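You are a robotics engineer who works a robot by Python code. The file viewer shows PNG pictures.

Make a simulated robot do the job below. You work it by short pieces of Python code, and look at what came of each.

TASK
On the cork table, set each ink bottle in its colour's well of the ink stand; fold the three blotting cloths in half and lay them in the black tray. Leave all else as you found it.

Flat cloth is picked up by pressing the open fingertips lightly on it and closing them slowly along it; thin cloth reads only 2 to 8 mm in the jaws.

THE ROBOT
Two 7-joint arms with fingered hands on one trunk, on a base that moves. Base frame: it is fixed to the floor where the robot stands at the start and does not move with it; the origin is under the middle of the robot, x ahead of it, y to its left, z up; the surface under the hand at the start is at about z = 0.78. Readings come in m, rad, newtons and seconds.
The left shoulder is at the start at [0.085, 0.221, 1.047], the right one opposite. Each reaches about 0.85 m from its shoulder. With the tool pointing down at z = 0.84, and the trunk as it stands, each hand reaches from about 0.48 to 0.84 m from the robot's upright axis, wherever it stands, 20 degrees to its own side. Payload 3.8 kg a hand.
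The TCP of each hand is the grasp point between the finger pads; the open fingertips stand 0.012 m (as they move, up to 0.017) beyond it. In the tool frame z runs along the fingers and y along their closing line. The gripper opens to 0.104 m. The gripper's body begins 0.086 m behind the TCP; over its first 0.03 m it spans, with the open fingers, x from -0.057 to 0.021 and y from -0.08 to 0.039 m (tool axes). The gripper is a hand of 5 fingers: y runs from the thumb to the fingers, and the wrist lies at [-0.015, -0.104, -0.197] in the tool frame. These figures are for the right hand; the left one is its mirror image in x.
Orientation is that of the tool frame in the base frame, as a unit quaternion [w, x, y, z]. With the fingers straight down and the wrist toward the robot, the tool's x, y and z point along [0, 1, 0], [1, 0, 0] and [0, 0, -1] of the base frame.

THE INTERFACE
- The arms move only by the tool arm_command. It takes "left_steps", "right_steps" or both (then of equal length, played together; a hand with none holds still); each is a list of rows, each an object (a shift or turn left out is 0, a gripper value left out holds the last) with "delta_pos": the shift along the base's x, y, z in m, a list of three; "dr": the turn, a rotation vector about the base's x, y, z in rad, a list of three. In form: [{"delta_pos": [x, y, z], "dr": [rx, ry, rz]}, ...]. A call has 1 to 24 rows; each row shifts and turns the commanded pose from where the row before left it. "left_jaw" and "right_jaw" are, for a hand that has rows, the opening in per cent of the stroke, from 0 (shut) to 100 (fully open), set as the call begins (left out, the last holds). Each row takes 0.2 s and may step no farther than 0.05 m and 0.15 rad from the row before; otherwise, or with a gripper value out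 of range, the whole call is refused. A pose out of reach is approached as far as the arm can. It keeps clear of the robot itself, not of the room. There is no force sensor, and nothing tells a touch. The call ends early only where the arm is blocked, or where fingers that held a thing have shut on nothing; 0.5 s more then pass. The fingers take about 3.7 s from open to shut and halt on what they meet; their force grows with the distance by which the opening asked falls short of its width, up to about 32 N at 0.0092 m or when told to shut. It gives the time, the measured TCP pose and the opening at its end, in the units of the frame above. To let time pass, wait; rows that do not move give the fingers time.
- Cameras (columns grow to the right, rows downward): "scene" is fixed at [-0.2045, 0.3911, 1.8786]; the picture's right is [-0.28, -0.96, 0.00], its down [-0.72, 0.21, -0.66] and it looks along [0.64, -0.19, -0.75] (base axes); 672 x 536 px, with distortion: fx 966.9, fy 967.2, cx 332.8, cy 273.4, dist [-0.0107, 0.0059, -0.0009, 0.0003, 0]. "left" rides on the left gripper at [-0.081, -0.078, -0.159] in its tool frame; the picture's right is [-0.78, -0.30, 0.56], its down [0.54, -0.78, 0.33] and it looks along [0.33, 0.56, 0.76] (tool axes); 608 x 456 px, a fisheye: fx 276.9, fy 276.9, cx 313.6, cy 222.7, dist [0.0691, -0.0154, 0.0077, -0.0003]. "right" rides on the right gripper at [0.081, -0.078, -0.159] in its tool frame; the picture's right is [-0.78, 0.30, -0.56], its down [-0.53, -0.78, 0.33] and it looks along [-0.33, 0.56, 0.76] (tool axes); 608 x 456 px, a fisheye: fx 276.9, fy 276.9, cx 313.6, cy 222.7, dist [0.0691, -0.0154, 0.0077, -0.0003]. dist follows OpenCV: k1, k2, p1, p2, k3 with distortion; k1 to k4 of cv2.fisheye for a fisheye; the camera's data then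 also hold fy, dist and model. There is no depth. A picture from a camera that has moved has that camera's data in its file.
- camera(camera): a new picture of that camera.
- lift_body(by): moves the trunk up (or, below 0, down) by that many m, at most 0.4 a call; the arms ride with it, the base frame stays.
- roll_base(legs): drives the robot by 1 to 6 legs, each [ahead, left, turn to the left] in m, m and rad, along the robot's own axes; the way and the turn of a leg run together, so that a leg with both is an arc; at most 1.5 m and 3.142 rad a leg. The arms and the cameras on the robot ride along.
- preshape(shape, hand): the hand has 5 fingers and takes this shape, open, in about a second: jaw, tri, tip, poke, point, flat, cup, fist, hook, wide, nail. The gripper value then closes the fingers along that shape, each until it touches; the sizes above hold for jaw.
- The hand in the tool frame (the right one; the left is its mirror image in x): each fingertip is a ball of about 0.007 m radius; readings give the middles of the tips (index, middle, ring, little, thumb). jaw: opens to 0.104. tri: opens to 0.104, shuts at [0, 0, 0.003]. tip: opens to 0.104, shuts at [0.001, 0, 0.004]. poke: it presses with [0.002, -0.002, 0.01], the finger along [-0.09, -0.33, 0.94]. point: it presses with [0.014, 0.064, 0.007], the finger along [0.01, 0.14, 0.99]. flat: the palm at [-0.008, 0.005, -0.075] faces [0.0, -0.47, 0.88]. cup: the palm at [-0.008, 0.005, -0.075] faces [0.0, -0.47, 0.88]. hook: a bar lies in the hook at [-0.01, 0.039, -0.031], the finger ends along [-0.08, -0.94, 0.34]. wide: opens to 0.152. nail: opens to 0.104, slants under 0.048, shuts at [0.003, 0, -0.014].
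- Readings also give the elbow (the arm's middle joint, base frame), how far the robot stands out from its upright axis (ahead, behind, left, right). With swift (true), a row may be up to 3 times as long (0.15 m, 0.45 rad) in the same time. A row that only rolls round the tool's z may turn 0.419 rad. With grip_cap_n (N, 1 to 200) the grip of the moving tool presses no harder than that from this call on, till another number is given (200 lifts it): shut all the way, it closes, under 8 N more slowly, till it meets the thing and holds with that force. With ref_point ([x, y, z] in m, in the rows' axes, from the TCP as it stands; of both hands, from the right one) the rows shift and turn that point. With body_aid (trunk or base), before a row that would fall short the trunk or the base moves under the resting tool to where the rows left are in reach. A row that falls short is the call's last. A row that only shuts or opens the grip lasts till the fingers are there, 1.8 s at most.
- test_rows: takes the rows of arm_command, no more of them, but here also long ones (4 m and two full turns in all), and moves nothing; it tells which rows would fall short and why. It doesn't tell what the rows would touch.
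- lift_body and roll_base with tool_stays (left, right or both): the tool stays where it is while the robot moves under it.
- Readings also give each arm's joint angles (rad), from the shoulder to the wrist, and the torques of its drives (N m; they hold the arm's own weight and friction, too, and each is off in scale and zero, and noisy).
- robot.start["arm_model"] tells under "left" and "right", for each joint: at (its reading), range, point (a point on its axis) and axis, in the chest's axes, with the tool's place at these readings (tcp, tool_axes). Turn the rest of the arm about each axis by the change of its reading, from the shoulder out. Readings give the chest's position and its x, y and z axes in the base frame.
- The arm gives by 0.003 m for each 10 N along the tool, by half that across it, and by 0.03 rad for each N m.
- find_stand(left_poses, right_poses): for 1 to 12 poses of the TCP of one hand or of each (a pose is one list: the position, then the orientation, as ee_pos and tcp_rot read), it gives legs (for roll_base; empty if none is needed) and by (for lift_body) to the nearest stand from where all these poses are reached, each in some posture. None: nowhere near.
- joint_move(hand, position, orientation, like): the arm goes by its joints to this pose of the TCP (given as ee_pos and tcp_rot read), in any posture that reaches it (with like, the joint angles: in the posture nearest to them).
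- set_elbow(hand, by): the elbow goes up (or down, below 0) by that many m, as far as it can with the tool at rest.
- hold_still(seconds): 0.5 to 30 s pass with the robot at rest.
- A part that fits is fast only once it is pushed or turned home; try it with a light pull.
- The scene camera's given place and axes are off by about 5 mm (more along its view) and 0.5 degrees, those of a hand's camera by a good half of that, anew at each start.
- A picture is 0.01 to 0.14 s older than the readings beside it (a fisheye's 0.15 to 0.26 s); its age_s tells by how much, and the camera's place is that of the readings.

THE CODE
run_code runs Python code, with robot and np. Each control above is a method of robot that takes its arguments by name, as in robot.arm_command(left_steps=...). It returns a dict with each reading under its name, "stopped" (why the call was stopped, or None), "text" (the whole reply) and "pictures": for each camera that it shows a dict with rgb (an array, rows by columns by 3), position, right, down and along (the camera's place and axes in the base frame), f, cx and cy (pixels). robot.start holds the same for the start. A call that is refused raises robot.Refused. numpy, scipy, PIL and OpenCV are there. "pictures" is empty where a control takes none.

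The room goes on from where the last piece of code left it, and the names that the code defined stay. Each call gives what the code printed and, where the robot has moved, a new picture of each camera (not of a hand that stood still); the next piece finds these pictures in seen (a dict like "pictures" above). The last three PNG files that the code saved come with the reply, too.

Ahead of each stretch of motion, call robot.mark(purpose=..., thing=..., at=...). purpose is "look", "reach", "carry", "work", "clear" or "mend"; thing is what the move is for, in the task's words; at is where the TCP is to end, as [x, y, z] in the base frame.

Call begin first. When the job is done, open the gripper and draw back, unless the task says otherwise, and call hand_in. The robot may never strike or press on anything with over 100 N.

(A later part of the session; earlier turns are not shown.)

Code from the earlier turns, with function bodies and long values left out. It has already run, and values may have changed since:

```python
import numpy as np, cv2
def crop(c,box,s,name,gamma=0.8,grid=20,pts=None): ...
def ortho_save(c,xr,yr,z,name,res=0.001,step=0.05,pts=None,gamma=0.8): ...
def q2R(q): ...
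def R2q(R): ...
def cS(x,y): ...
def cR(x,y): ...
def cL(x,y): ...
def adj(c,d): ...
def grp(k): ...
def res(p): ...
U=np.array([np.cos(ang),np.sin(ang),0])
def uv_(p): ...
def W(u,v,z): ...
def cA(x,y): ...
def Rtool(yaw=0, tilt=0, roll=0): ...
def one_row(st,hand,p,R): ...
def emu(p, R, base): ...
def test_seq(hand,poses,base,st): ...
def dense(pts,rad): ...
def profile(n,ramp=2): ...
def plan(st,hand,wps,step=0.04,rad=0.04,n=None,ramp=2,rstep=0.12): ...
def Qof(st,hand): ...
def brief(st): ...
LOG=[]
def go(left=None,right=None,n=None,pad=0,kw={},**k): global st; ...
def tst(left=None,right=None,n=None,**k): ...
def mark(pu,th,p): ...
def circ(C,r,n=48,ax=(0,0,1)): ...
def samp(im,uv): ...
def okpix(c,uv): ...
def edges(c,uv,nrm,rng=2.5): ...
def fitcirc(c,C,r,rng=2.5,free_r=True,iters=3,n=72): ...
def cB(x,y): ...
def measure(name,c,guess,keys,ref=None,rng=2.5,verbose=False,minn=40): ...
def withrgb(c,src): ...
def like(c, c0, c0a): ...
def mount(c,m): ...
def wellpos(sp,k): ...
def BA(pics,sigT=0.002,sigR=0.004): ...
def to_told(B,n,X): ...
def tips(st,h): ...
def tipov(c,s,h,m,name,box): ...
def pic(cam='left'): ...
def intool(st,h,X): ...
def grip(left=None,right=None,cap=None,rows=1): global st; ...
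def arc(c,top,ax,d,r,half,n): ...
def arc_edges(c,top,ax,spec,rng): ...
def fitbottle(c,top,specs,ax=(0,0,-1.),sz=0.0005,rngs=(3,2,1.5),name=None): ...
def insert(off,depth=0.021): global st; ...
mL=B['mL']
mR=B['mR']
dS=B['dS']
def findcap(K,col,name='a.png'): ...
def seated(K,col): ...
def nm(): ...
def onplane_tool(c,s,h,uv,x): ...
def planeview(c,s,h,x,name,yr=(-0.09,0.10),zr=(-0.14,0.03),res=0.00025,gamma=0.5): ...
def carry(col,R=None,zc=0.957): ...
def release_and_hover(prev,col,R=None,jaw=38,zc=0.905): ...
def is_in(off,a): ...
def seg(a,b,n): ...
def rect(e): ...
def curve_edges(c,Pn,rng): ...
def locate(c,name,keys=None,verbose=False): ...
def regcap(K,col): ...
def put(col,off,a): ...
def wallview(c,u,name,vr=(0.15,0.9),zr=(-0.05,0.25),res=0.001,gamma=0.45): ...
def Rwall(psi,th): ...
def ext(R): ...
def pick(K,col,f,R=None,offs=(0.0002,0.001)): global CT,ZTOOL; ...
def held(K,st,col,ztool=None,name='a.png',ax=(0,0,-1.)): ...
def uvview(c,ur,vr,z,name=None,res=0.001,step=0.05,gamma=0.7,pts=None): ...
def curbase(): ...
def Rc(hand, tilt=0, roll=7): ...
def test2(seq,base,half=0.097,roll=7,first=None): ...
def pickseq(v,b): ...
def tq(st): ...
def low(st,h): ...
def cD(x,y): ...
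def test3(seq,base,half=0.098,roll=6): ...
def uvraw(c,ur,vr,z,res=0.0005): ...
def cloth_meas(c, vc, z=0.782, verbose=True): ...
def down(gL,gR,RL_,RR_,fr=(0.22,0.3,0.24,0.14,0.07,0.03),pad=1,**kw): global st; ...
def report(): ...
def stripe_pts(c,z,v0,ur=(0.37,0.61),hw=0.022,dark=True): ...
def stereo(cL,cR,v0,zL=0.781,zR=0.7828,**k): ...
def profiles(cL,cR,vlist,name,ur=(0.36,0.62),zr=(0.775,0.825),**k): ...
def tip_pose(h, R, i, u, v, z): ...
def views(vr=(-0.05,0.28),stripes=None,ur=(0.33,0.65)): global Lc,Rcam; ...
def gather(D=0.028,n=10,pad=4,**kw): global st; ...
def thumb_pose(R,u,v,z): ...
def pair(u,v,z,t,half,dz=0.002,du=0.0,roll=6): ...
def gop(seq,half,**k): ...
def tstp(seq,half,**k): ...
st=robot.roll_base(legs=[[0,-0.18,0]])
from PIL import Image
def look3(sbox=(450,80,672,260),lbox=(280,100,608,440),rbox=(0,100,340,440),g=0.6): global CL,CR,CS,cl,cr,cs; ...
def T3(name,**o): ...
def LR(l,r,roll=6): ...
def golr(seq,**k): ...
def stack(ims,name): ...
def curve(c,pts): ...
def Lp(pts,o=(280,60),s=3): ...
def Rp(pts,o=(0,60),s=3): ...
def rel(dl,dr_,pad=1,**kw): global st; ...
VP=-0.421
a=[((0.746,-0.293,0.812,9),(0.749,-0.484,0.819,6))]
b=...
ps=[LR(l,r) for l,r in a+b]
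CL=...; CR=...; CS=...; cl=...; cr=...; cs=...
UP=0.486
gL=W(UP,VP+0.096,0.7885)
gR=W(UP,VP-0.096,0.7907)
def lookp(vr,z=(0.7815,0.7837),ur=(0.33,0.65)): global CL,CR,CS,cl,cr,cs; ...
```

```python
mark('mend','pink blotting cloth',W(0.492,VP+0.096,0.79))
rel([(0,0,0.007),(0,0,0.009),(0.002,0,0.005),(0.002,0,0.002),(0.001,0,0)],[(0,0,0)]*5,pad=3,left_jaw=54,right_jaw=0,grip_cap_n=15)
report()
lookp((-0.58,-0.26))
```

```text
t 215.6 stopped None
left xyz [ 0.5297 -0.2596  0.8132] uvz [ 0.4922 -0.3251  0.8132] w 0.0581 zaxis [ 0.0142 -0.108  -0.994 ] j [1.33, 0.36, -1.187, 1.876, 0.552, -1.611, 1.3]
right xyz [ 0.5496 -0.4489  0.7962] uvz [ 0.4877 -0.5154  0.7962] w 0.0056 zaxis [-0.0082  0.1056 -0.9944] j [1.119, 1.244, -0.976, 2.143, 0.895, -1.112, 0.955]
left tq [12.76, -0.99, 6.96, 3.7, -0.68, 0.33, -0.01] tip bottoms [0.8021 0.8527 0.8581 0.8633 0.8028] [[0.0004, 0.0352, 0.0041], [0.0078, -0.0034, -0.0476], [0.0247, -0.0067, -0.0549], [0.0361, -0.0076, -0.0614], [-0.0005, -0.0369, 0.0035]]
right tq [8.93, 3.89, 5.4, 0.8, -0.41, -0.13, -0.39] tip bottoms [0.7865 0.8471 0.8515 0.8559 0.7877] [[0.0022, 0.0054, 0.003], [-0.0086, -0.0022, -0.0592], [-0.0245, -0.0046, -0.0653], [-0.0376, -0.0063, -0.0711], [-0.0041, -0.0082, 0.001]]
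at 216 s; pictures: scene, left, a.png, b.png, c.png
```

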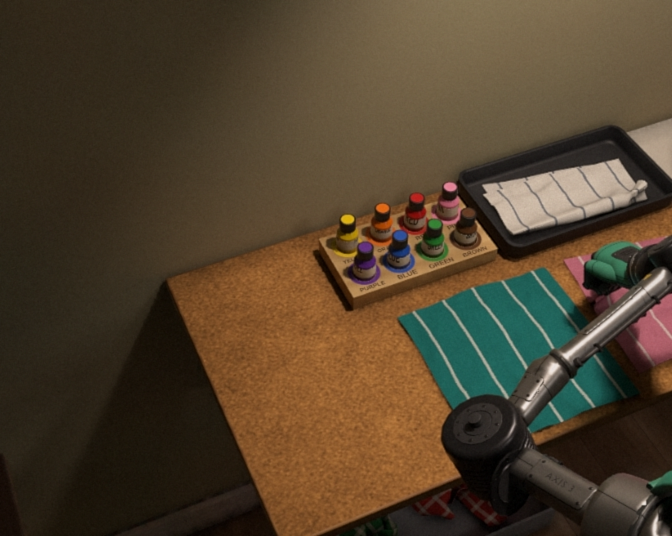

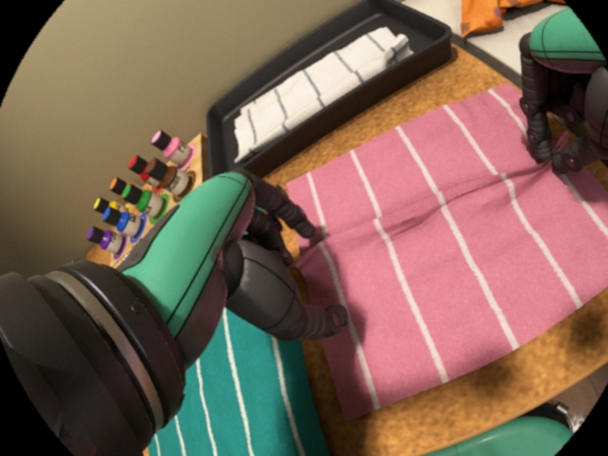

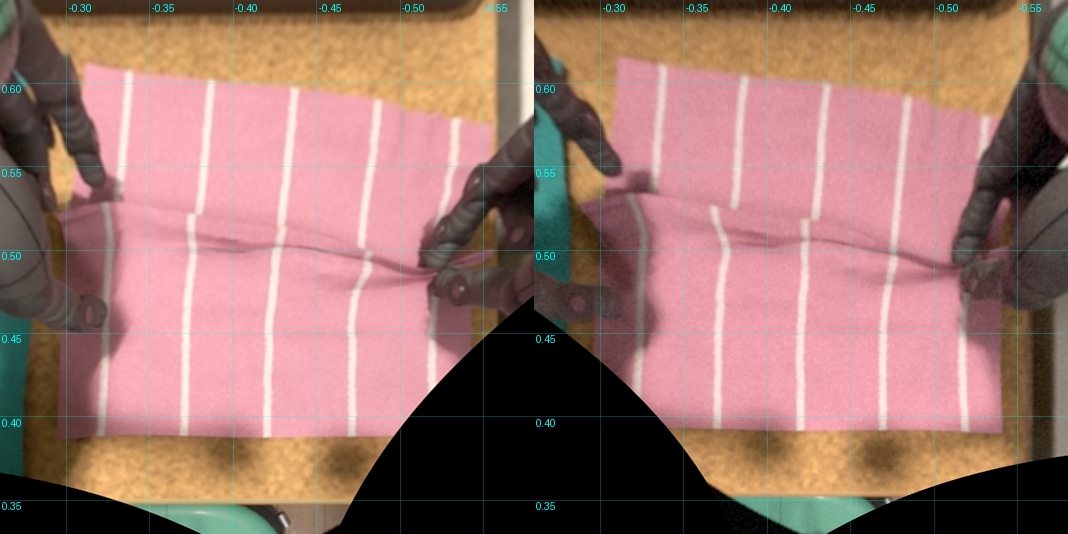

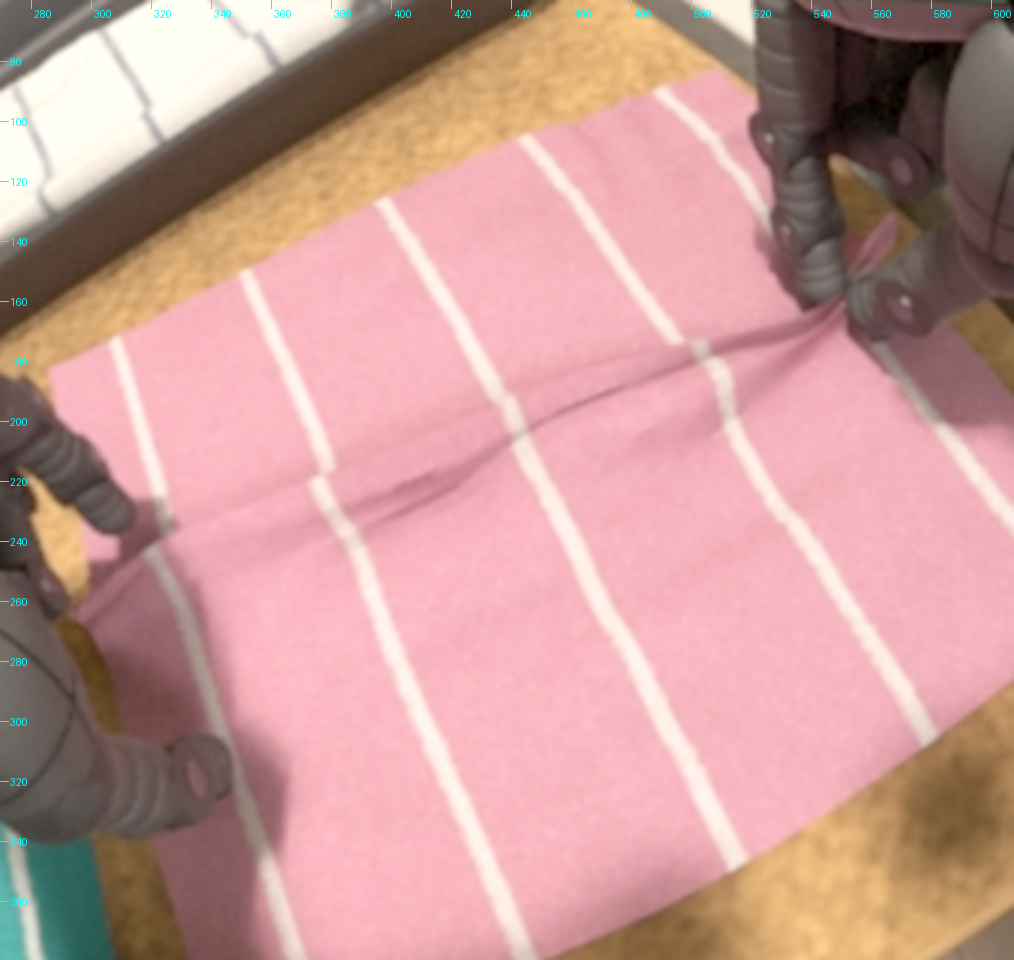

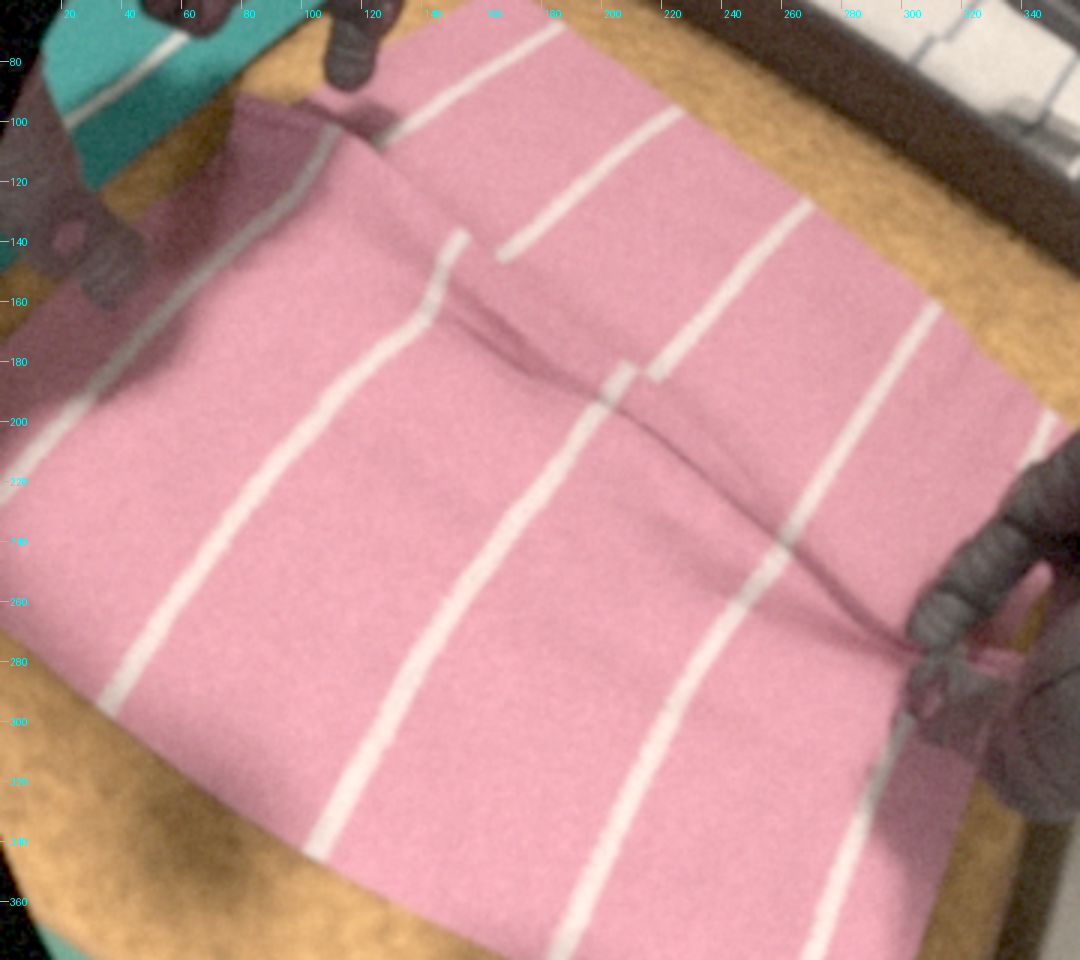

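```python
for s in LOG:
    if s['t']>125 and 'left_fingertips' in s:
        out=[]
        for h in ('left','right'):
            t=uv_(tips(s,h)); R=q2R(s[h+'_tcp_rot']); zu=np.degrees(np.arcsin(R[:,2]@U))
            out.append('%s w%.4f i(%.4f %.4f) t(%.4f %.4f) d%.1f tilt%.1f'%(h[0],s[h+'_grip_width'],t[0,0],t[0,2]-.007,t[4,0],t[4,2]-.007,1000*(t[0,2]-t[4,2]),zu))
        if uv_(np.array(s['left_ee_pos'])).ravel()[2]<0.82 and uv_(np.array(s['left_ee_pos'])).ravel()[0]<0.6: print(s['t'],s['left_shape'],' | '.join(out))
T3('s1 crest',l=(270+152/3,60+548/3),r=(338/3,60+127/3))
T3('s2 crest',l=(270+318/3,60+482/3),r=(463/3,60+232/3))
T3('edge crest',l=(270+80/3,60+615/3),r=(240/3,60+92/3))
T3('s1 far end',l=(270+116/3,60+340/3),r=(562/3,60+25/3))
```

```text
131.7 tip l w0.0918 i(0.5335 0.7923) t(0.4161 0.7810) d11.3 tilt5.8 | r w0.0980 i(0.5185 0.7942) t(0.3990 0.7826) d11.6 tilt5.6
133.8 tip l w0.0855 i(0.4886 0.7930) t(0.3820 0.7817) d11.3 tilt5.7 | r w0.0921 i(0.4900 0.7951) t(0.3793 0.7833) d11.8 tilt5.7
138.2 tip l w0.0921 i(0.4843 0.8050) t(0.3667 0.7929) d12.0 tilt5.9 | r w0.0977 i(0.4861 0.8074) t(0.3680 0.7964) d10.9 tilt5.7
140.9 tip l w0.0403 i(0.5051 0.8021) t(0.4475 0.8023) d-0.3 tilt0.7 | r w0.0418 i(0.5029 0.8024) t(0.4483 0.8033) d-0.9 tilt0.5
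142.4 tip l w0.0348 i(0.5039 0.7821) t(0.4553 0.7819) d0.2 tilt0.9 | r w0.0340 i(0.5056 0.7836) t(0.4550 0.7844) d-0.8 tilt1.0
146.1 tip l w0.0000 i(0.4732 0.7841) t(0.4636 0.7830) d1.1 tilt0.9 | r w0.0000 i(0.4769 0.7854) t(0.4677 0.7849) d0.5 tilt0.9
148.1 tip l w0.0500 i(0.5123 0.7909) t(0.4472 0.7910) d-0.1 tilt1.0 | r w0.0511 i(0.5131 0.7942) t(0.4480 0.7938) d0.5 tilt1.0
149.8 tip l w0.0570 i(0.5138 0.7820) t(0.4430 0.7817) d0.2 tilt0.5 | r w0.0566 i(0.5250 0.7849) t(0.4525 0.7839) d1.0 tilt0.9
153.1 tip l w0.0067 i(0.4921 0.7875) t(0.4841 0.7818) d5.6 tilt0.6 | r w0.0107 i(0.5030 0.7912) t(0.4882 0.7856) d5.7 tilt0.5
163.1 tip l w0.0973 i(0.5274 0.7971) t(0.4107 0.7812) d15.8 tilt7.9 | r w0.1014 i(0.5551 0.7981) t(0.4398 0.7833) d14.9 tilt7.9
166.4 tip l w0.0992 i(0.4730 0.8099) t(0.3577 0.7931) d16.8 tilt8.0 | r w0.0992 i(0.4755 0.8110) t(0.3591 0.7959) d15.1 tilt8.0
169.0 tip l w0.0359 i(0.4982 0.7969) t(0.4456 0.7979) d-1.0 tilt0.7 | r w0.0366 i(0.4993 0.7985) t(0.4472 0.7990) d-0.5 tilt0.9
170.3 tip l w0.0525 i(0.5121 0.7995) t(0.4429 0.8005) d-0.9 tilt0.0 | r w0.0418 i(0.5218 0.8035) t(0.4645 0.8045) d-1.0 tilt-0.5
171.6 tip l w0.0525 i(0.5113 0.7807) t(0.4422 0.7819) d-1.2 tilt-0.2 | r w0.0425 i(0.5243 0.7839) t(0.4662 0.7847) d-0.8 tilt0.2
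173.1 tip l w0.0137 i(0.4821 0.7852) t(0.4678 0.7850) d0.2 tilt-0.2 | r w0.0104 i(0.4990 0.7848) t(0.4842 0.7849) d-0.0 tilt0.2
173.9 tip l w0.0085 i(0.4809 0.7840) t(0.4677 0.7841) d-0.1 tilt-0.2 | r w0.0059 i(0.4939 0.7860) t(0.4837 0.7852) d0.8 tilt0.1
209.2 tip l w0.0437 i(0.5177 0.8043) t(0.4566 0.8045) d-0.2 tilt0.2 | r w0.0462 i(0.5177 0.8061) t(0.4558 0.8074) d-1.3 tilt0.2
211.1 tip l w0.0470 i(0.5148 0.7820) t(0.4548 0.7823) d-0.3 tilt-0.1 | r w0.0440 i(0.5175 0.7840) t(0.4556 0.7850) d-1.0 tilt0.5
212.9 tip l w0.0111 i(0.4980 0.7817) t(0.4747 0.7823) d-0.7 tilt0.2 | r w0.0089 i(0.4926 0.7878) t(0.4767 0.7871) d0.8 tilt0.1
215.6 tip l w0.0581 i(0.5274 0.8021) t(0.4553 0.8028) d-0.7 tilt0.0 | r w0.0056 i(0.4932 0.7865) t(0.4796 0.7877) d-1.3 tilt0.3
s1 crest [[ 0.5214 -0.3291  0.797 ]] [0.0026 0.0026]
s2 crest [[ 0.5112 -0.3767  0.8022]] [0.0025 0.0025]
edge crest [[ 0.5111 -0.3058  0.8029]] [0.0029 0.0029]
s1 far end [[ 0.6063 -0.3389  0.784 ]] [0.0025 0.0025]
at 216 s; pictures: none, as the robot has not moved
```

```python
go(left=[(W(0.503,VP+0.095,0.808),Rc('left',-0.8,6)),(W(0.501,VP+0.095,0.797),Rc('left',-1,6)),(W(0.4995,VP+0.095,0.7885),Rc('left',-1,6))],step=0.006,pad=1,kw=dict(left_jaw=56,grip_cap_n=200))
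report()
def tipinfo(s=None):
    s=s or st
    for h in ('left','right'):
        t=uv_(tips(s,h)); R=q2R(s[h+'_tcp_rot']); zu=np.degrees(np.arcsin(R[:,2]@U))
        print('%s w%.4f i(%.4f %.4f) t(%.4f %.4f) d%.1f tilt%.1f'%(h[0],s[h+'_grip_width'],t[0,0],t[0,2]-.007,t[4,0],t[4,2]-.007,1000*(t[0,2]-t[4,2]),zu))
tipinfo()
lookp((-0.58,-0.26))
```

```text
t 217.5 stopped None
left xyz [ 0.5376 -0.2593  0.792 ] uvz [ 0.5001 -0.3259  0.792 ] w 0.0573 zaxis [ 0.0058 -0.1086 -0.9941] j [1.302, 0.353, -1.203, 1.826, 0.525, -1.562, 1.288]
right xyz [ 0.5492 -0.449   0.7962] uvz [ 0.4873 -0.5155  0.7962] w 0.0056 zaxis [-0.0052  0.1029 -0.9947] j [1.119, 1.244, -0.976, 2.142, 0.895, -1.11, 0.955]
left tq [9.7, -0.91, 4.36, 2.11, 0.05, 0.01, -0.07] tip bottoms [0.7801 0.8315 0.837  0.8422 0.7819] [[-0.0001, 0.0365, 0.0046], [0.0078, -0.0034, -0.0476], [0.0247, -0.0067, -0.0549], [0.0361, -0.0076, -0.0614], [-0.0005, -0.0369, 0.0035]]
right tq [8.3, 3.92, 5.16, 0.74, -0.27, -0.08, -0.36] tip bottoms [0.7865 0.8472 0.8516 0.856  0.7877] [[0.0022, 0.0054, 0.003], [-0.0086, -0.0022, -0.0592], [-0.0245, -0.0046, -0.0653], [-0.0376, -0.0063, -0.0711], [-0.0041, -0.0082, 0.001]]
l w0.0573 i(0.5365 0.7801) t(0.4631 0.7819) d-1.8 tilt-0.5
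r w0.0056 i(0.4928 0.7865) t(0.4791 0.7877) d-1.2 tilt0.5
at 218 s; pictures: scene, left, a.png, b.png, c.png
```

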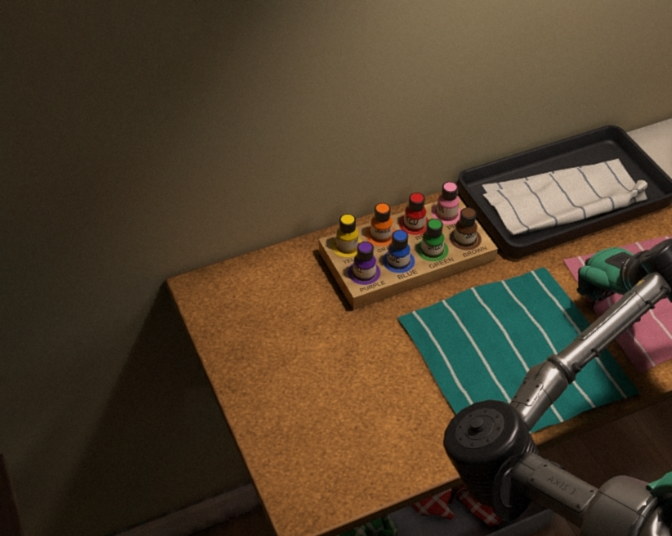

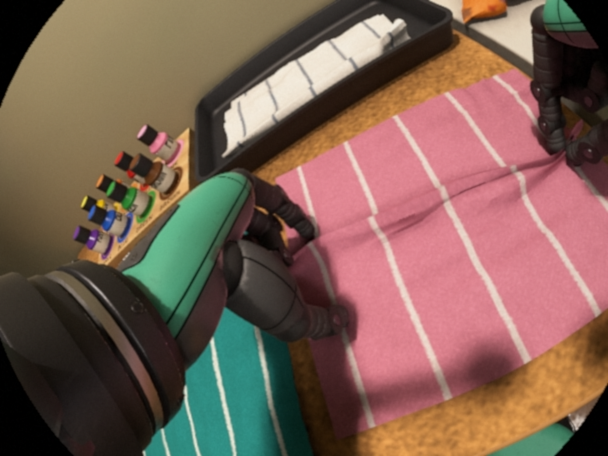

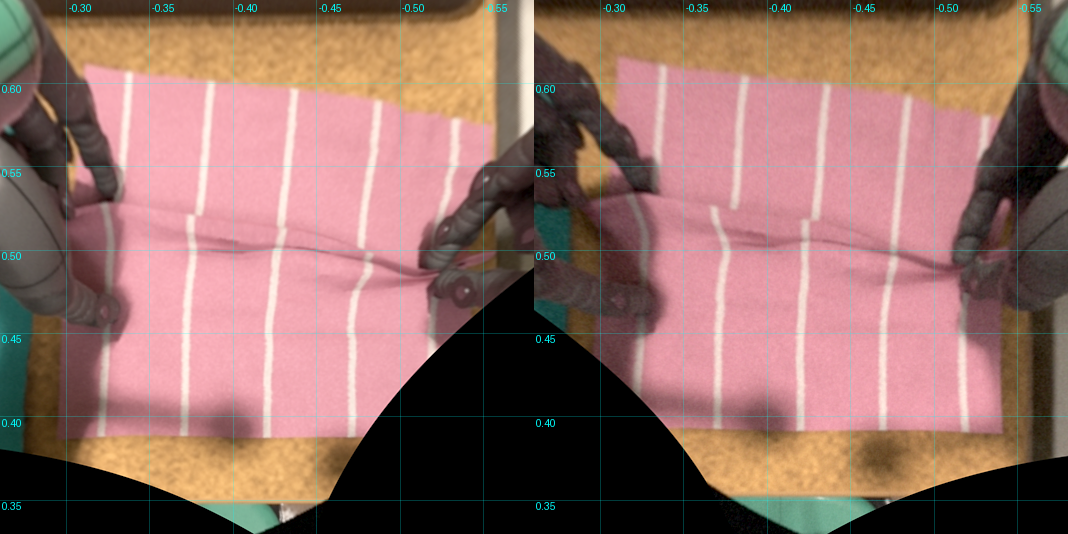

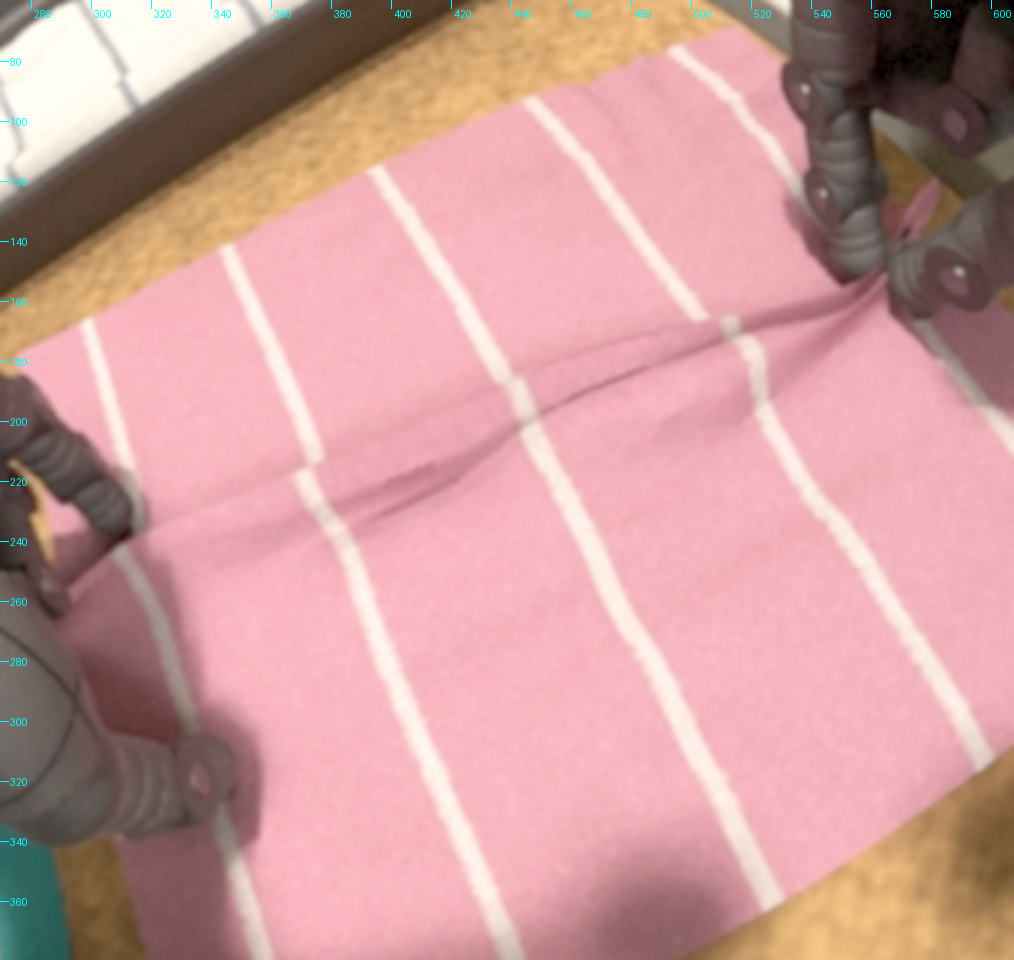

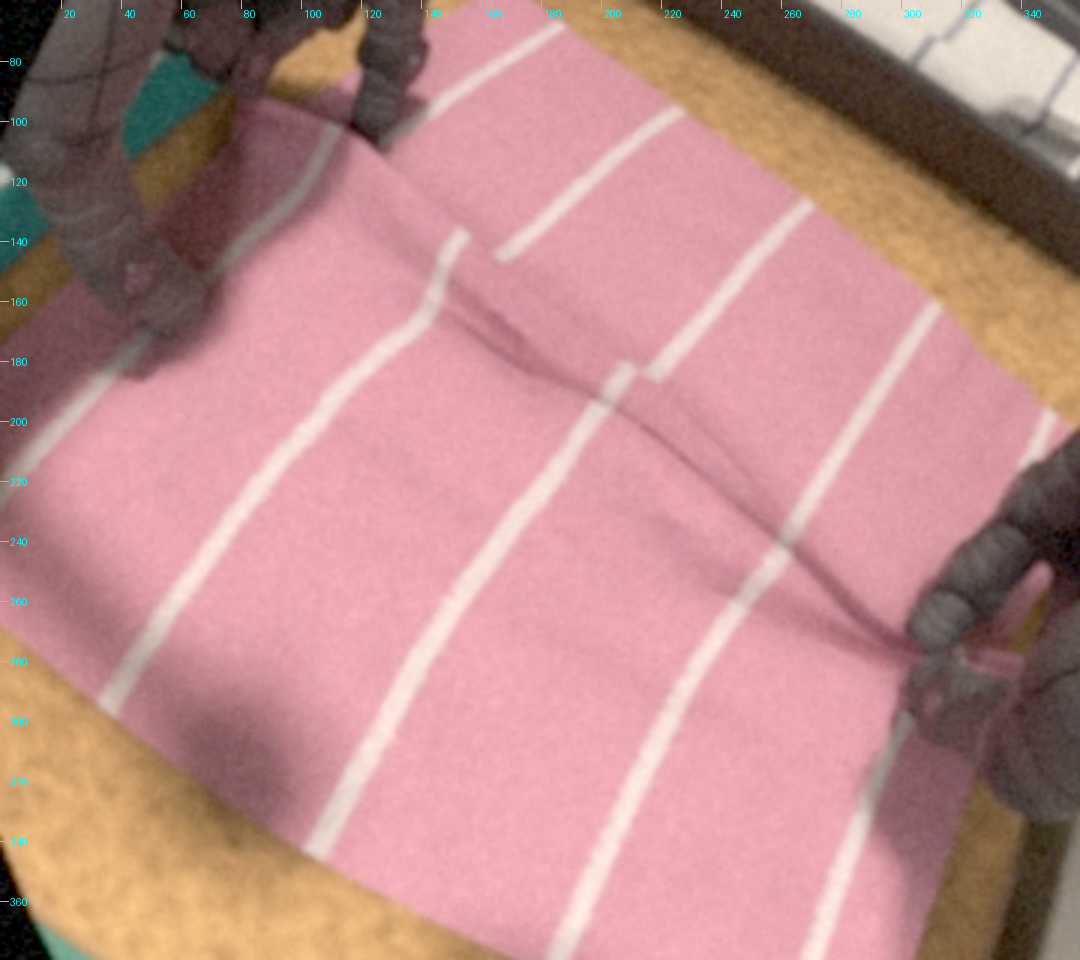

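```python
mark('work','pink blotting cloth',W(0.4995,VP+0.095,0.79))
grip(left=12,rows=2)
report(); tipinfo()
lookp((-0.58,-0.26))
```

```text
t 218.8 stopped None
left xyz [ 0.5369 -0.2596  0.7902] uvz [ 0.4993 -0.3261  0.7902] w 0.0166 zaxis [ 0.0029 -0.1088 -0.9941] j [1.3, 0.353, -1.204, 1.826, 0.525, -1.56, 1.288]
right xyz [ 0.5494 -0.449   0.7962] uvz [ 0.4875 -0.5155  0.7962] w 0.0056 zaxis [-0.0067  0.1043 -0.9945] j [1.119, 1.244, -0.976, 2.143, 0.895, -1.11, 0.955]
left tq [11.13, -0.77, 5.29, 2.75, -0.39, 0.15, -0.05] tip bottoms [0.7836 0.8356 0.8419 0.8459 0.7834] [[-0.0019, 0.0051, -0.0003], [0.0082, -0.0035, -0.0536], [0.0243, -0.0073, -0.0616], [0.0355, -0.0075, -0.0669], [-0.0005, -0.0075, -0.0001]]
right tq [8.53, 4.02, 4.6, 0.62, -0.34, -0.16, -0.32] tip bottoms [0.7865 0.8472 0.8516 0.8559 0.7877] [[0.0022, 0.0054, 0.003], [-0.0086, -0.0022, -0.0592], [-0.0245, -0.0046, -0.0653], [-0.0376, -0.0063, -0.0711], [-0.0041, -0.0082, 0.001]]
l w0.0166 i(0.5044 0.7836) t(0.4918 0.7834) d0.2 tilt-0.6
r w0.0056 i(0.4930 0.7865) t(0.4793 0.7877) d-1.2 tilt0.4
at 219 s; pictures: scene, left, a.png, b.png, c.png
```

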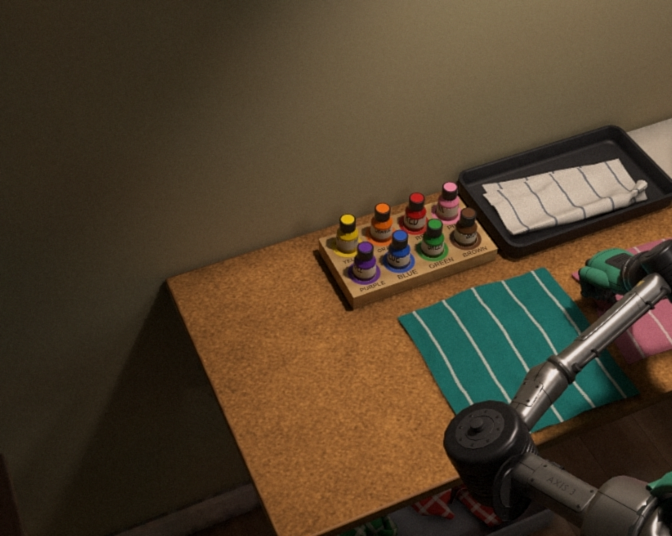

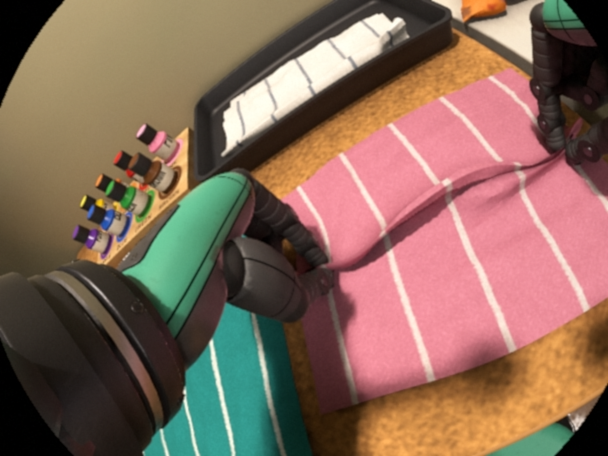

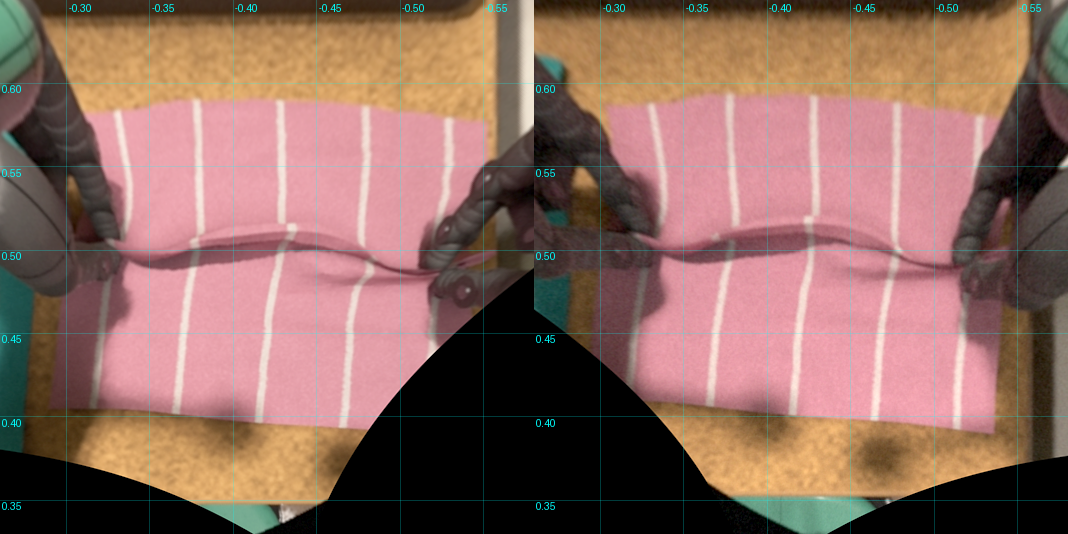

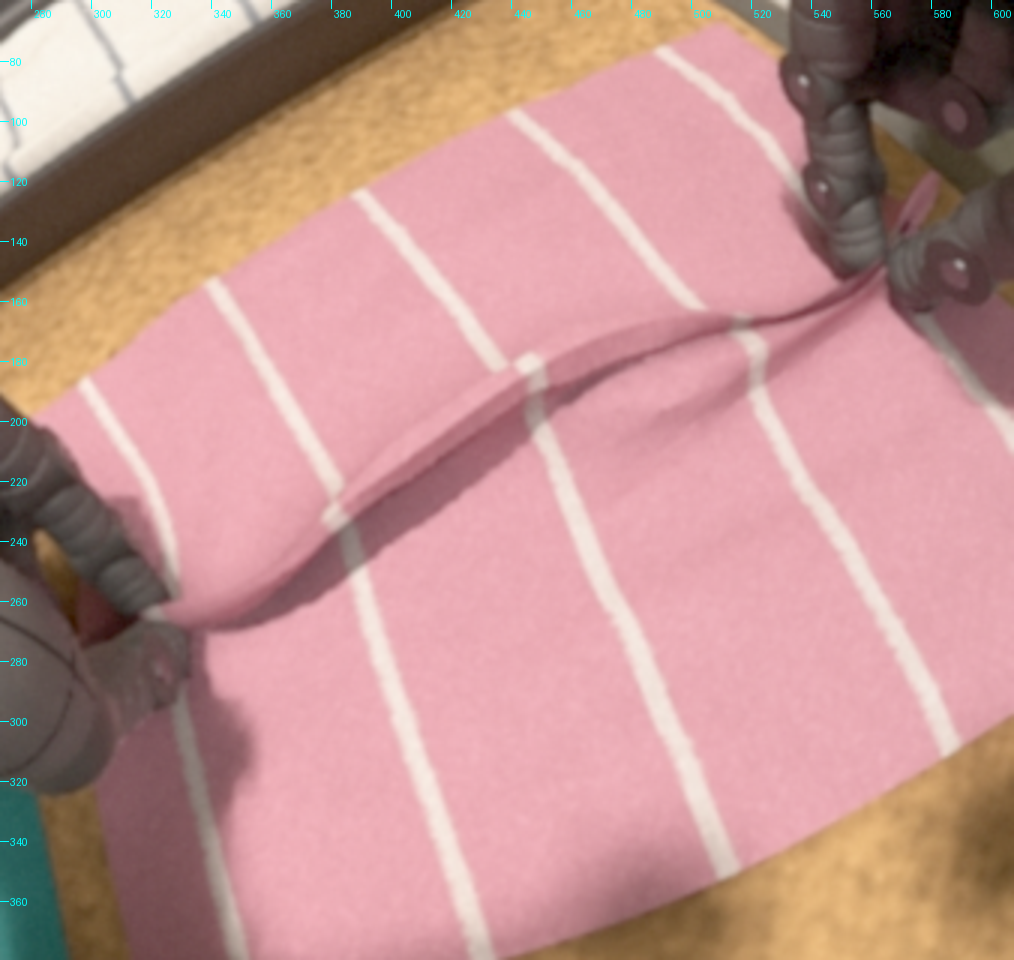

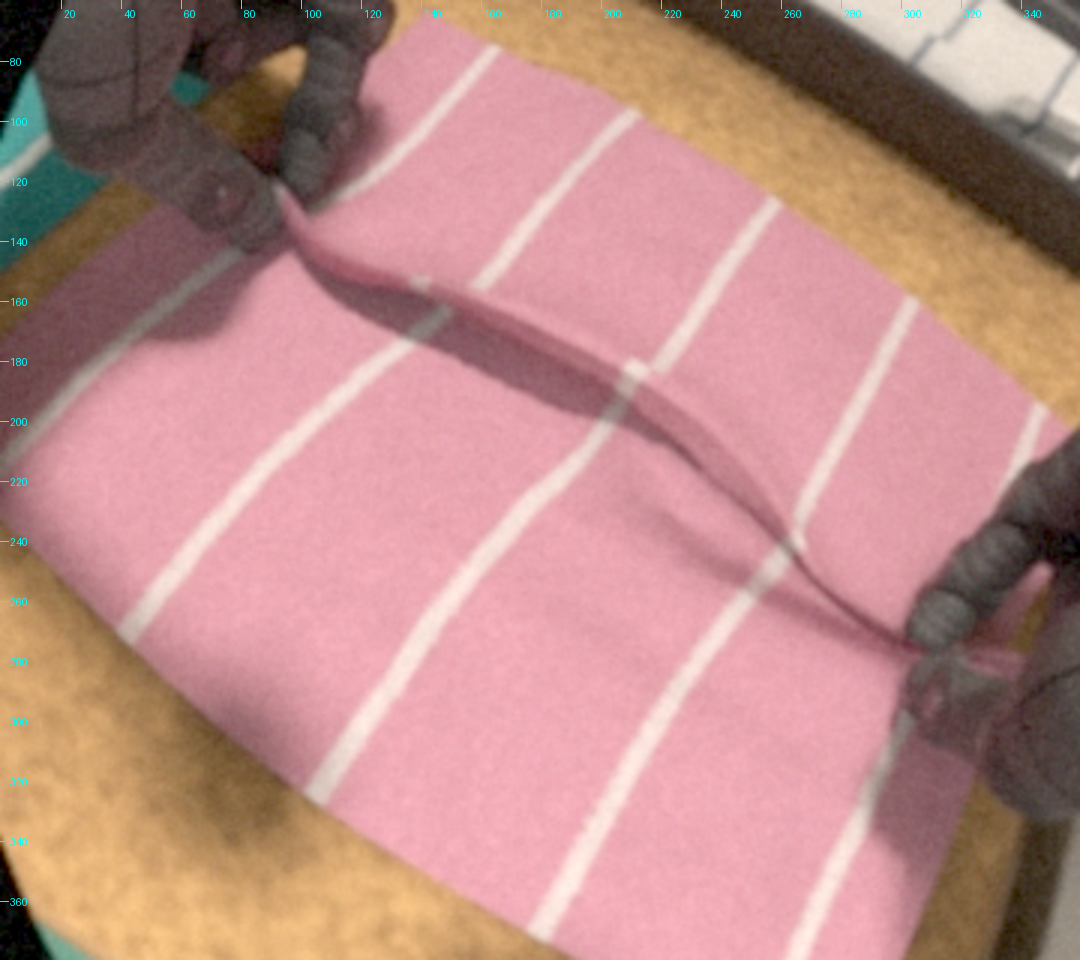

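```python
grip(left=0,cap=15)
tipinfo()
mark('carry','pink blotting cloth',W(0.68,-0.29,0.835))
dz=[0.002,0.003,0.005,0.007,0.008,0.008,0.007]
rel([(-0.001,0,d) for d in dz],[(0.0005,0,d-0.0002) for d in dz],pad=1)
report(); tipinfo()
lookp((-0.58,-0.26))
```

```text
l w0.0070 i(0.5031 0.7829) t(0.4909 0.7829) d-0.0 tilt-0.6
r w0.0056 i(0.4929 0.7866) t(0.4792 0.7878) d-1.2 tilt0.5
t 222.3 stopped None
left xyz [ 0.53   -0.2601  0.8277] uvz [ 0.4924 -0.3257  0.8277] w 0.0056 zaxis [-0.0042 -0.1078 -0.9942] j [1.356, 0.346, -1.164, 1.868, 0.59, -1.646, 1.285]
right xyz [ 0.5528 -0.4494  0.8314] uvz [ 0.4909 -0.5163  0.8314] w 0.0052 zaxis [-0.0106  0.0998 -0.995 ] j [1.18, 1.237, -0.925, 2.147, 0.979, -1.194, 0.916]
left tq [13.0, -1.56, 6.91, 2.98, -0.67, 0.18, -0.04] tip bottoms [0.8195 0.8782 0.8833 0.8874 0.82  ] [[-0.0072, 0.004, 0.0019], [0.0079, -0.0015, -0.0587], [0.0247, -0.0039, -0.0655], [0.0377, -0.0042, -0.071], [0.0021, -0.005, 0.0006]]
right tq [10.12, 2.67, 6.83, 1.09, -0.62, 0.71, -0.18] tip bottoms [0.8216 0.8824 0.8869 0.8914 0.823 ] [[0.0022, 0.0054, 0.003], [-0.0086, -0.0022, -0.0592], [-0.0245, -0.0046, -0.0653], [-0.0376, -0.0063, -0.0711], [-0.0041, -0.0082, 0.001]]
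l w0.0056 i(0.4964 0.8195) t(0.4874 0.8200) d-0.5 tilt-1.0
r w0.0052 i(0.4963 0.8216) t(0.4827 0.8230) d-1.3 tilt0.1
at 222 s; pictures: scene, right, left, a.png, b.png, c.png
```

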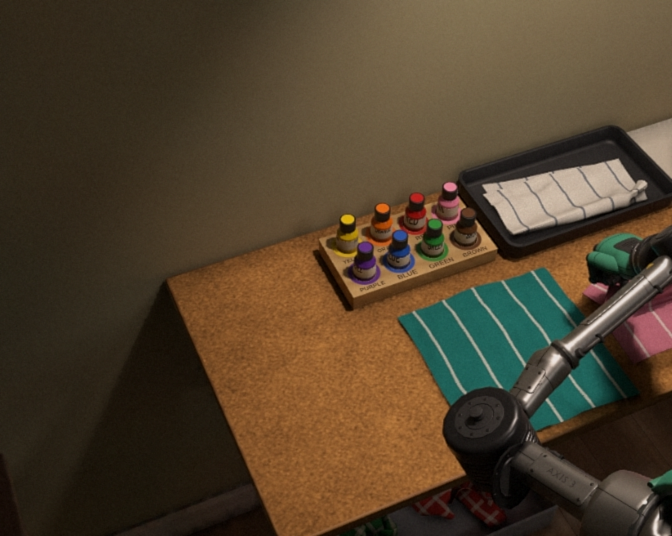

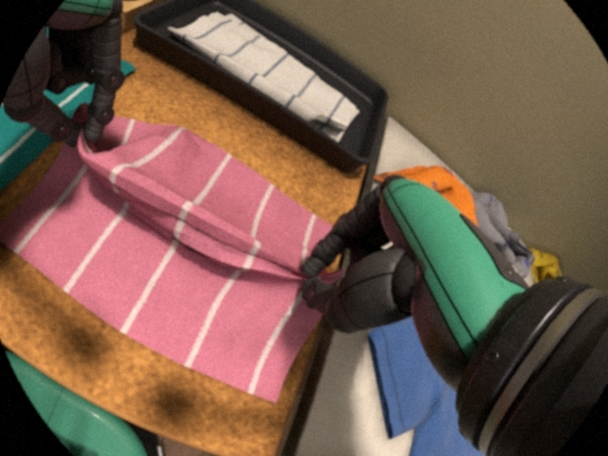

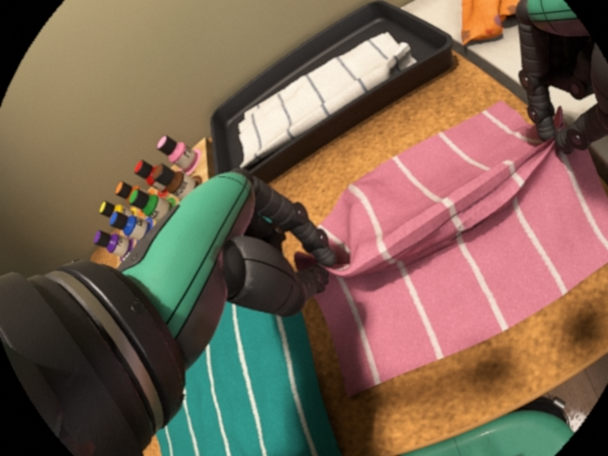

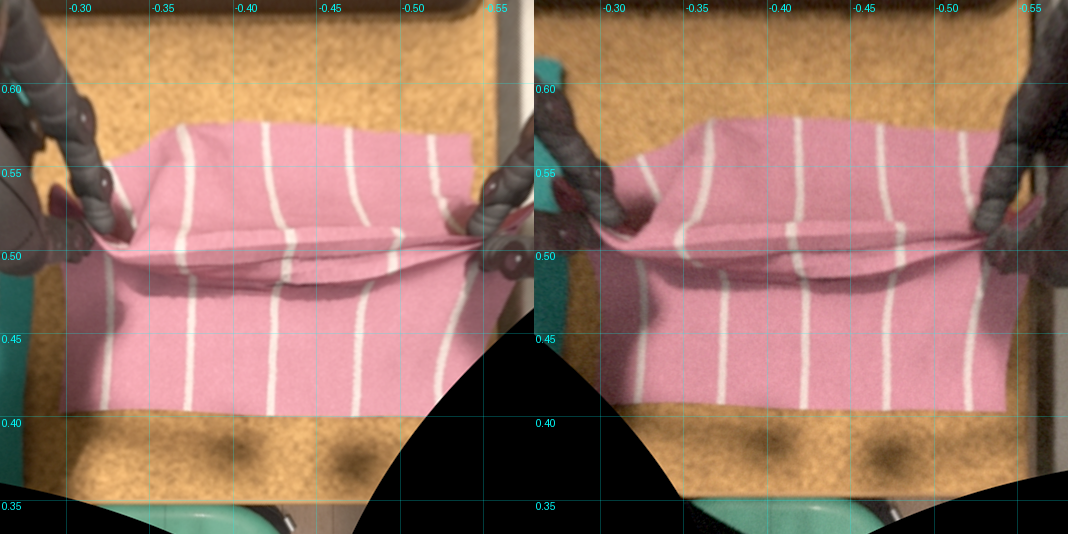

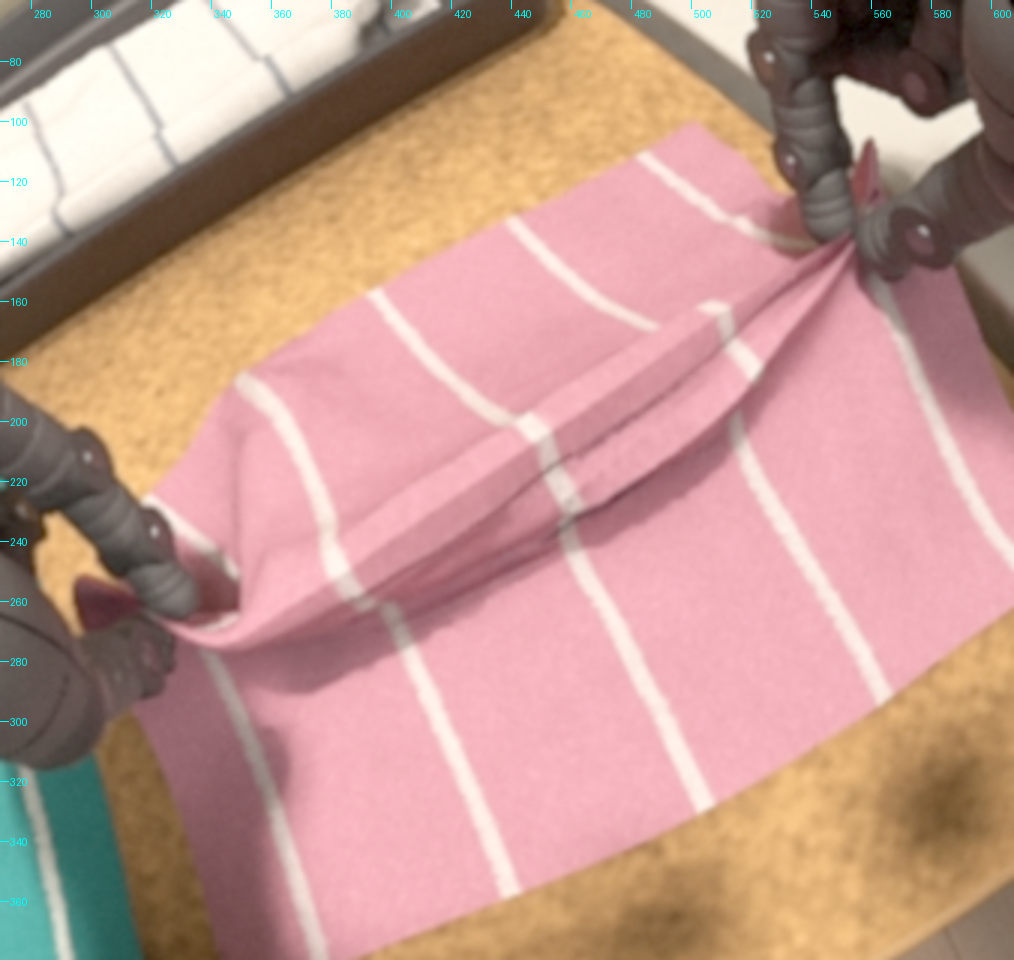

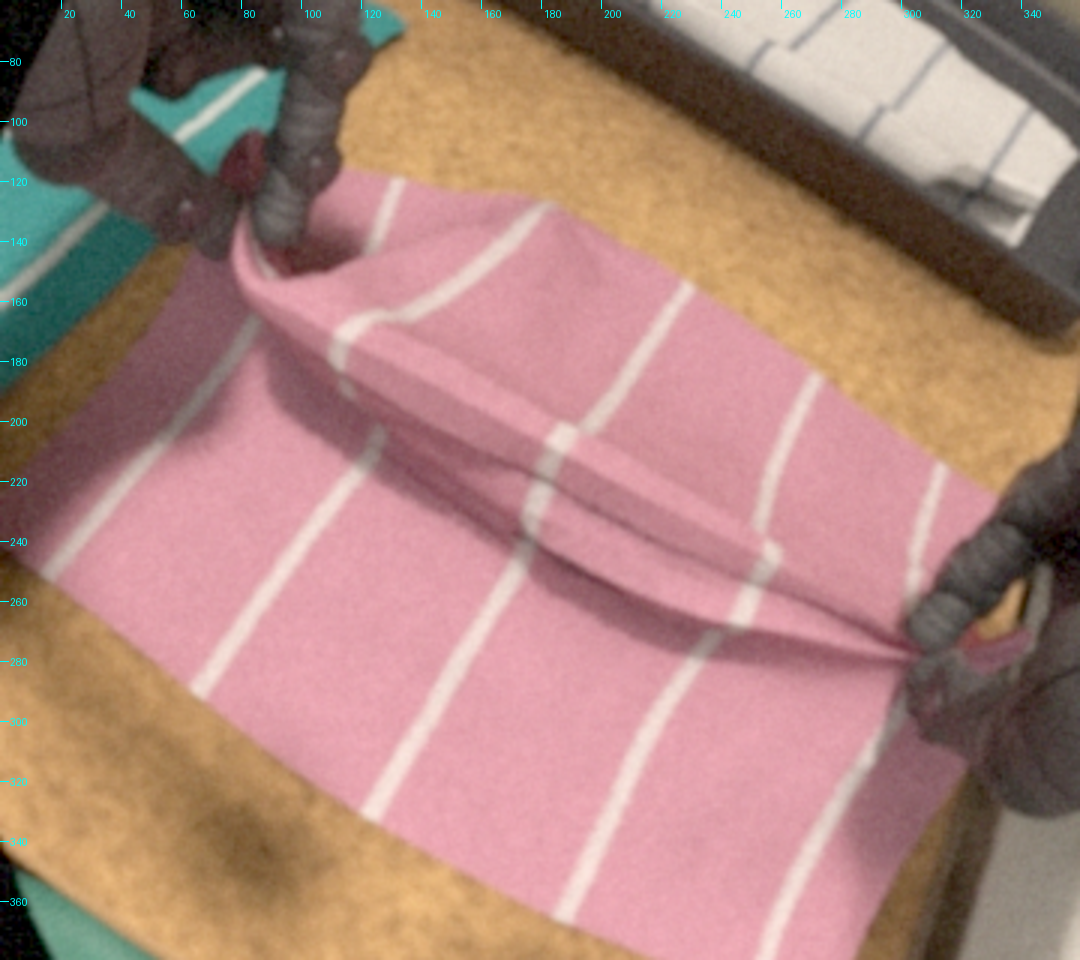

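```python
HP=0.095
seq=[(0.493,-0.4205,0.885,0),(0.52,-0.413,0.93,3),(0.60,-0.40,0.947,12),(0.72,-0.392,0.945,25),(0.775,-0.39,0.937,31),(0.788,-0.39,0.928,33)]
if tstp(seq,HP,step=0.018):
    gop(seq,HP,step=0.018,pad=3,kw=dict(grip_cap_n=9))
    report(); tipinfo()
    look3()
```

```text
24 rows: every row is in reach
Traceback (most recent call last):
  File "code102", line 4, in <module>
    gop(seq,HP,step=0.018,pad=3,kw=dict(grip_cap_n=9))
    ~~~^^^^^^^^^^^^^^^^^^^^^^^^^^^^^^^^^^^^^^^^^^^^^^^
  File "code71", line 4, in gop
    pp=[pair(*s,half) for s in seq]; return go([p[0] for p in pp],[p[1] for p in pp],**k)
                                            ~~^^^^^^^^^^^^^^^^^^^^^^^^^^^^^^^^^^^^^^^^^^^
Refused: the rows must be a list of 1 to 24 entries
at 222 s; pictures: scene
```

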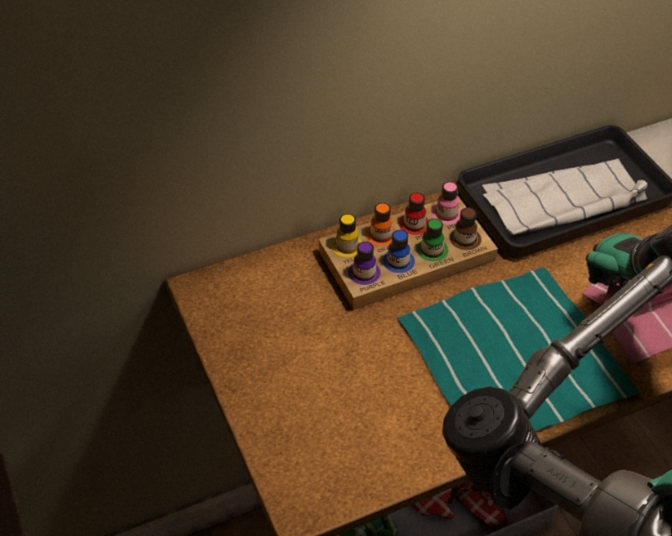

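```python
gop(seq,HP,step=0.018,pad=0,kw=dict(grip_cap_n=9))
report(); tipinfo()
import time; time.sleep(0.5)
look3()
```

```text
t 227.7 stopped None
left xyz [ 0.8193 -0.1923  0.9276] uvz [ 0.788  -0.2954  0.9276] w 0.003 zaxis [ 0.5529 -0.036  -0.8325] j [1.606, 0.089, -1.143, 0.892, 0.244, -0.798, 1.042]
right xyz [ 0.8434 -0.3801  0.9299] uvz [ 0.7879 -0.4847  0.9299] w 0.0026 zaxis [ 0.526   0.1764 -0.832 ] j [1.477, 0.545, -0.956, 1.143, 0.565, -0.668, 0.654]
left tq [17.54, 0.38, 5.31, 3.46, -0.81, 0.31, -0.03] tip bottoms [0.9212 0.968  0.9709 0.9742 0.9155] [[-0.0029, 0.0045, 0.0025], [0.0079, -0.0015, -0.0587], [0.0247, -0.0039, -0.0655], [0.0377, -0.0042, -0.071], [0.0052, -0.0063, 0.0014]]
right tq [18.61, 0.82, 6.11, 3.44, -0.61, 0.99, -0.17] tip bottoms [0.9236 0.9702 0.9726 0.9753 0.9159] [[0.0022, 0.0054, 0.003], [-0.0086, -0.0022, -0.0592], [-0.0245, -0.0046, -0.0653], [-0.0376, -0.0063, -0.0711], [-0.0055, -0.0084, 0.0023]]
l w0.0030 i(0.7930 0.9212) t(0.7838 0.9155) d5.7 tilt32.9
r w0.0026 i(0.7939 0.9236) t(0.7825 0.9159) d7.7 tilt33.0
at 228 s; pictures: scene, right, left, a.png, b.png, c.png
```

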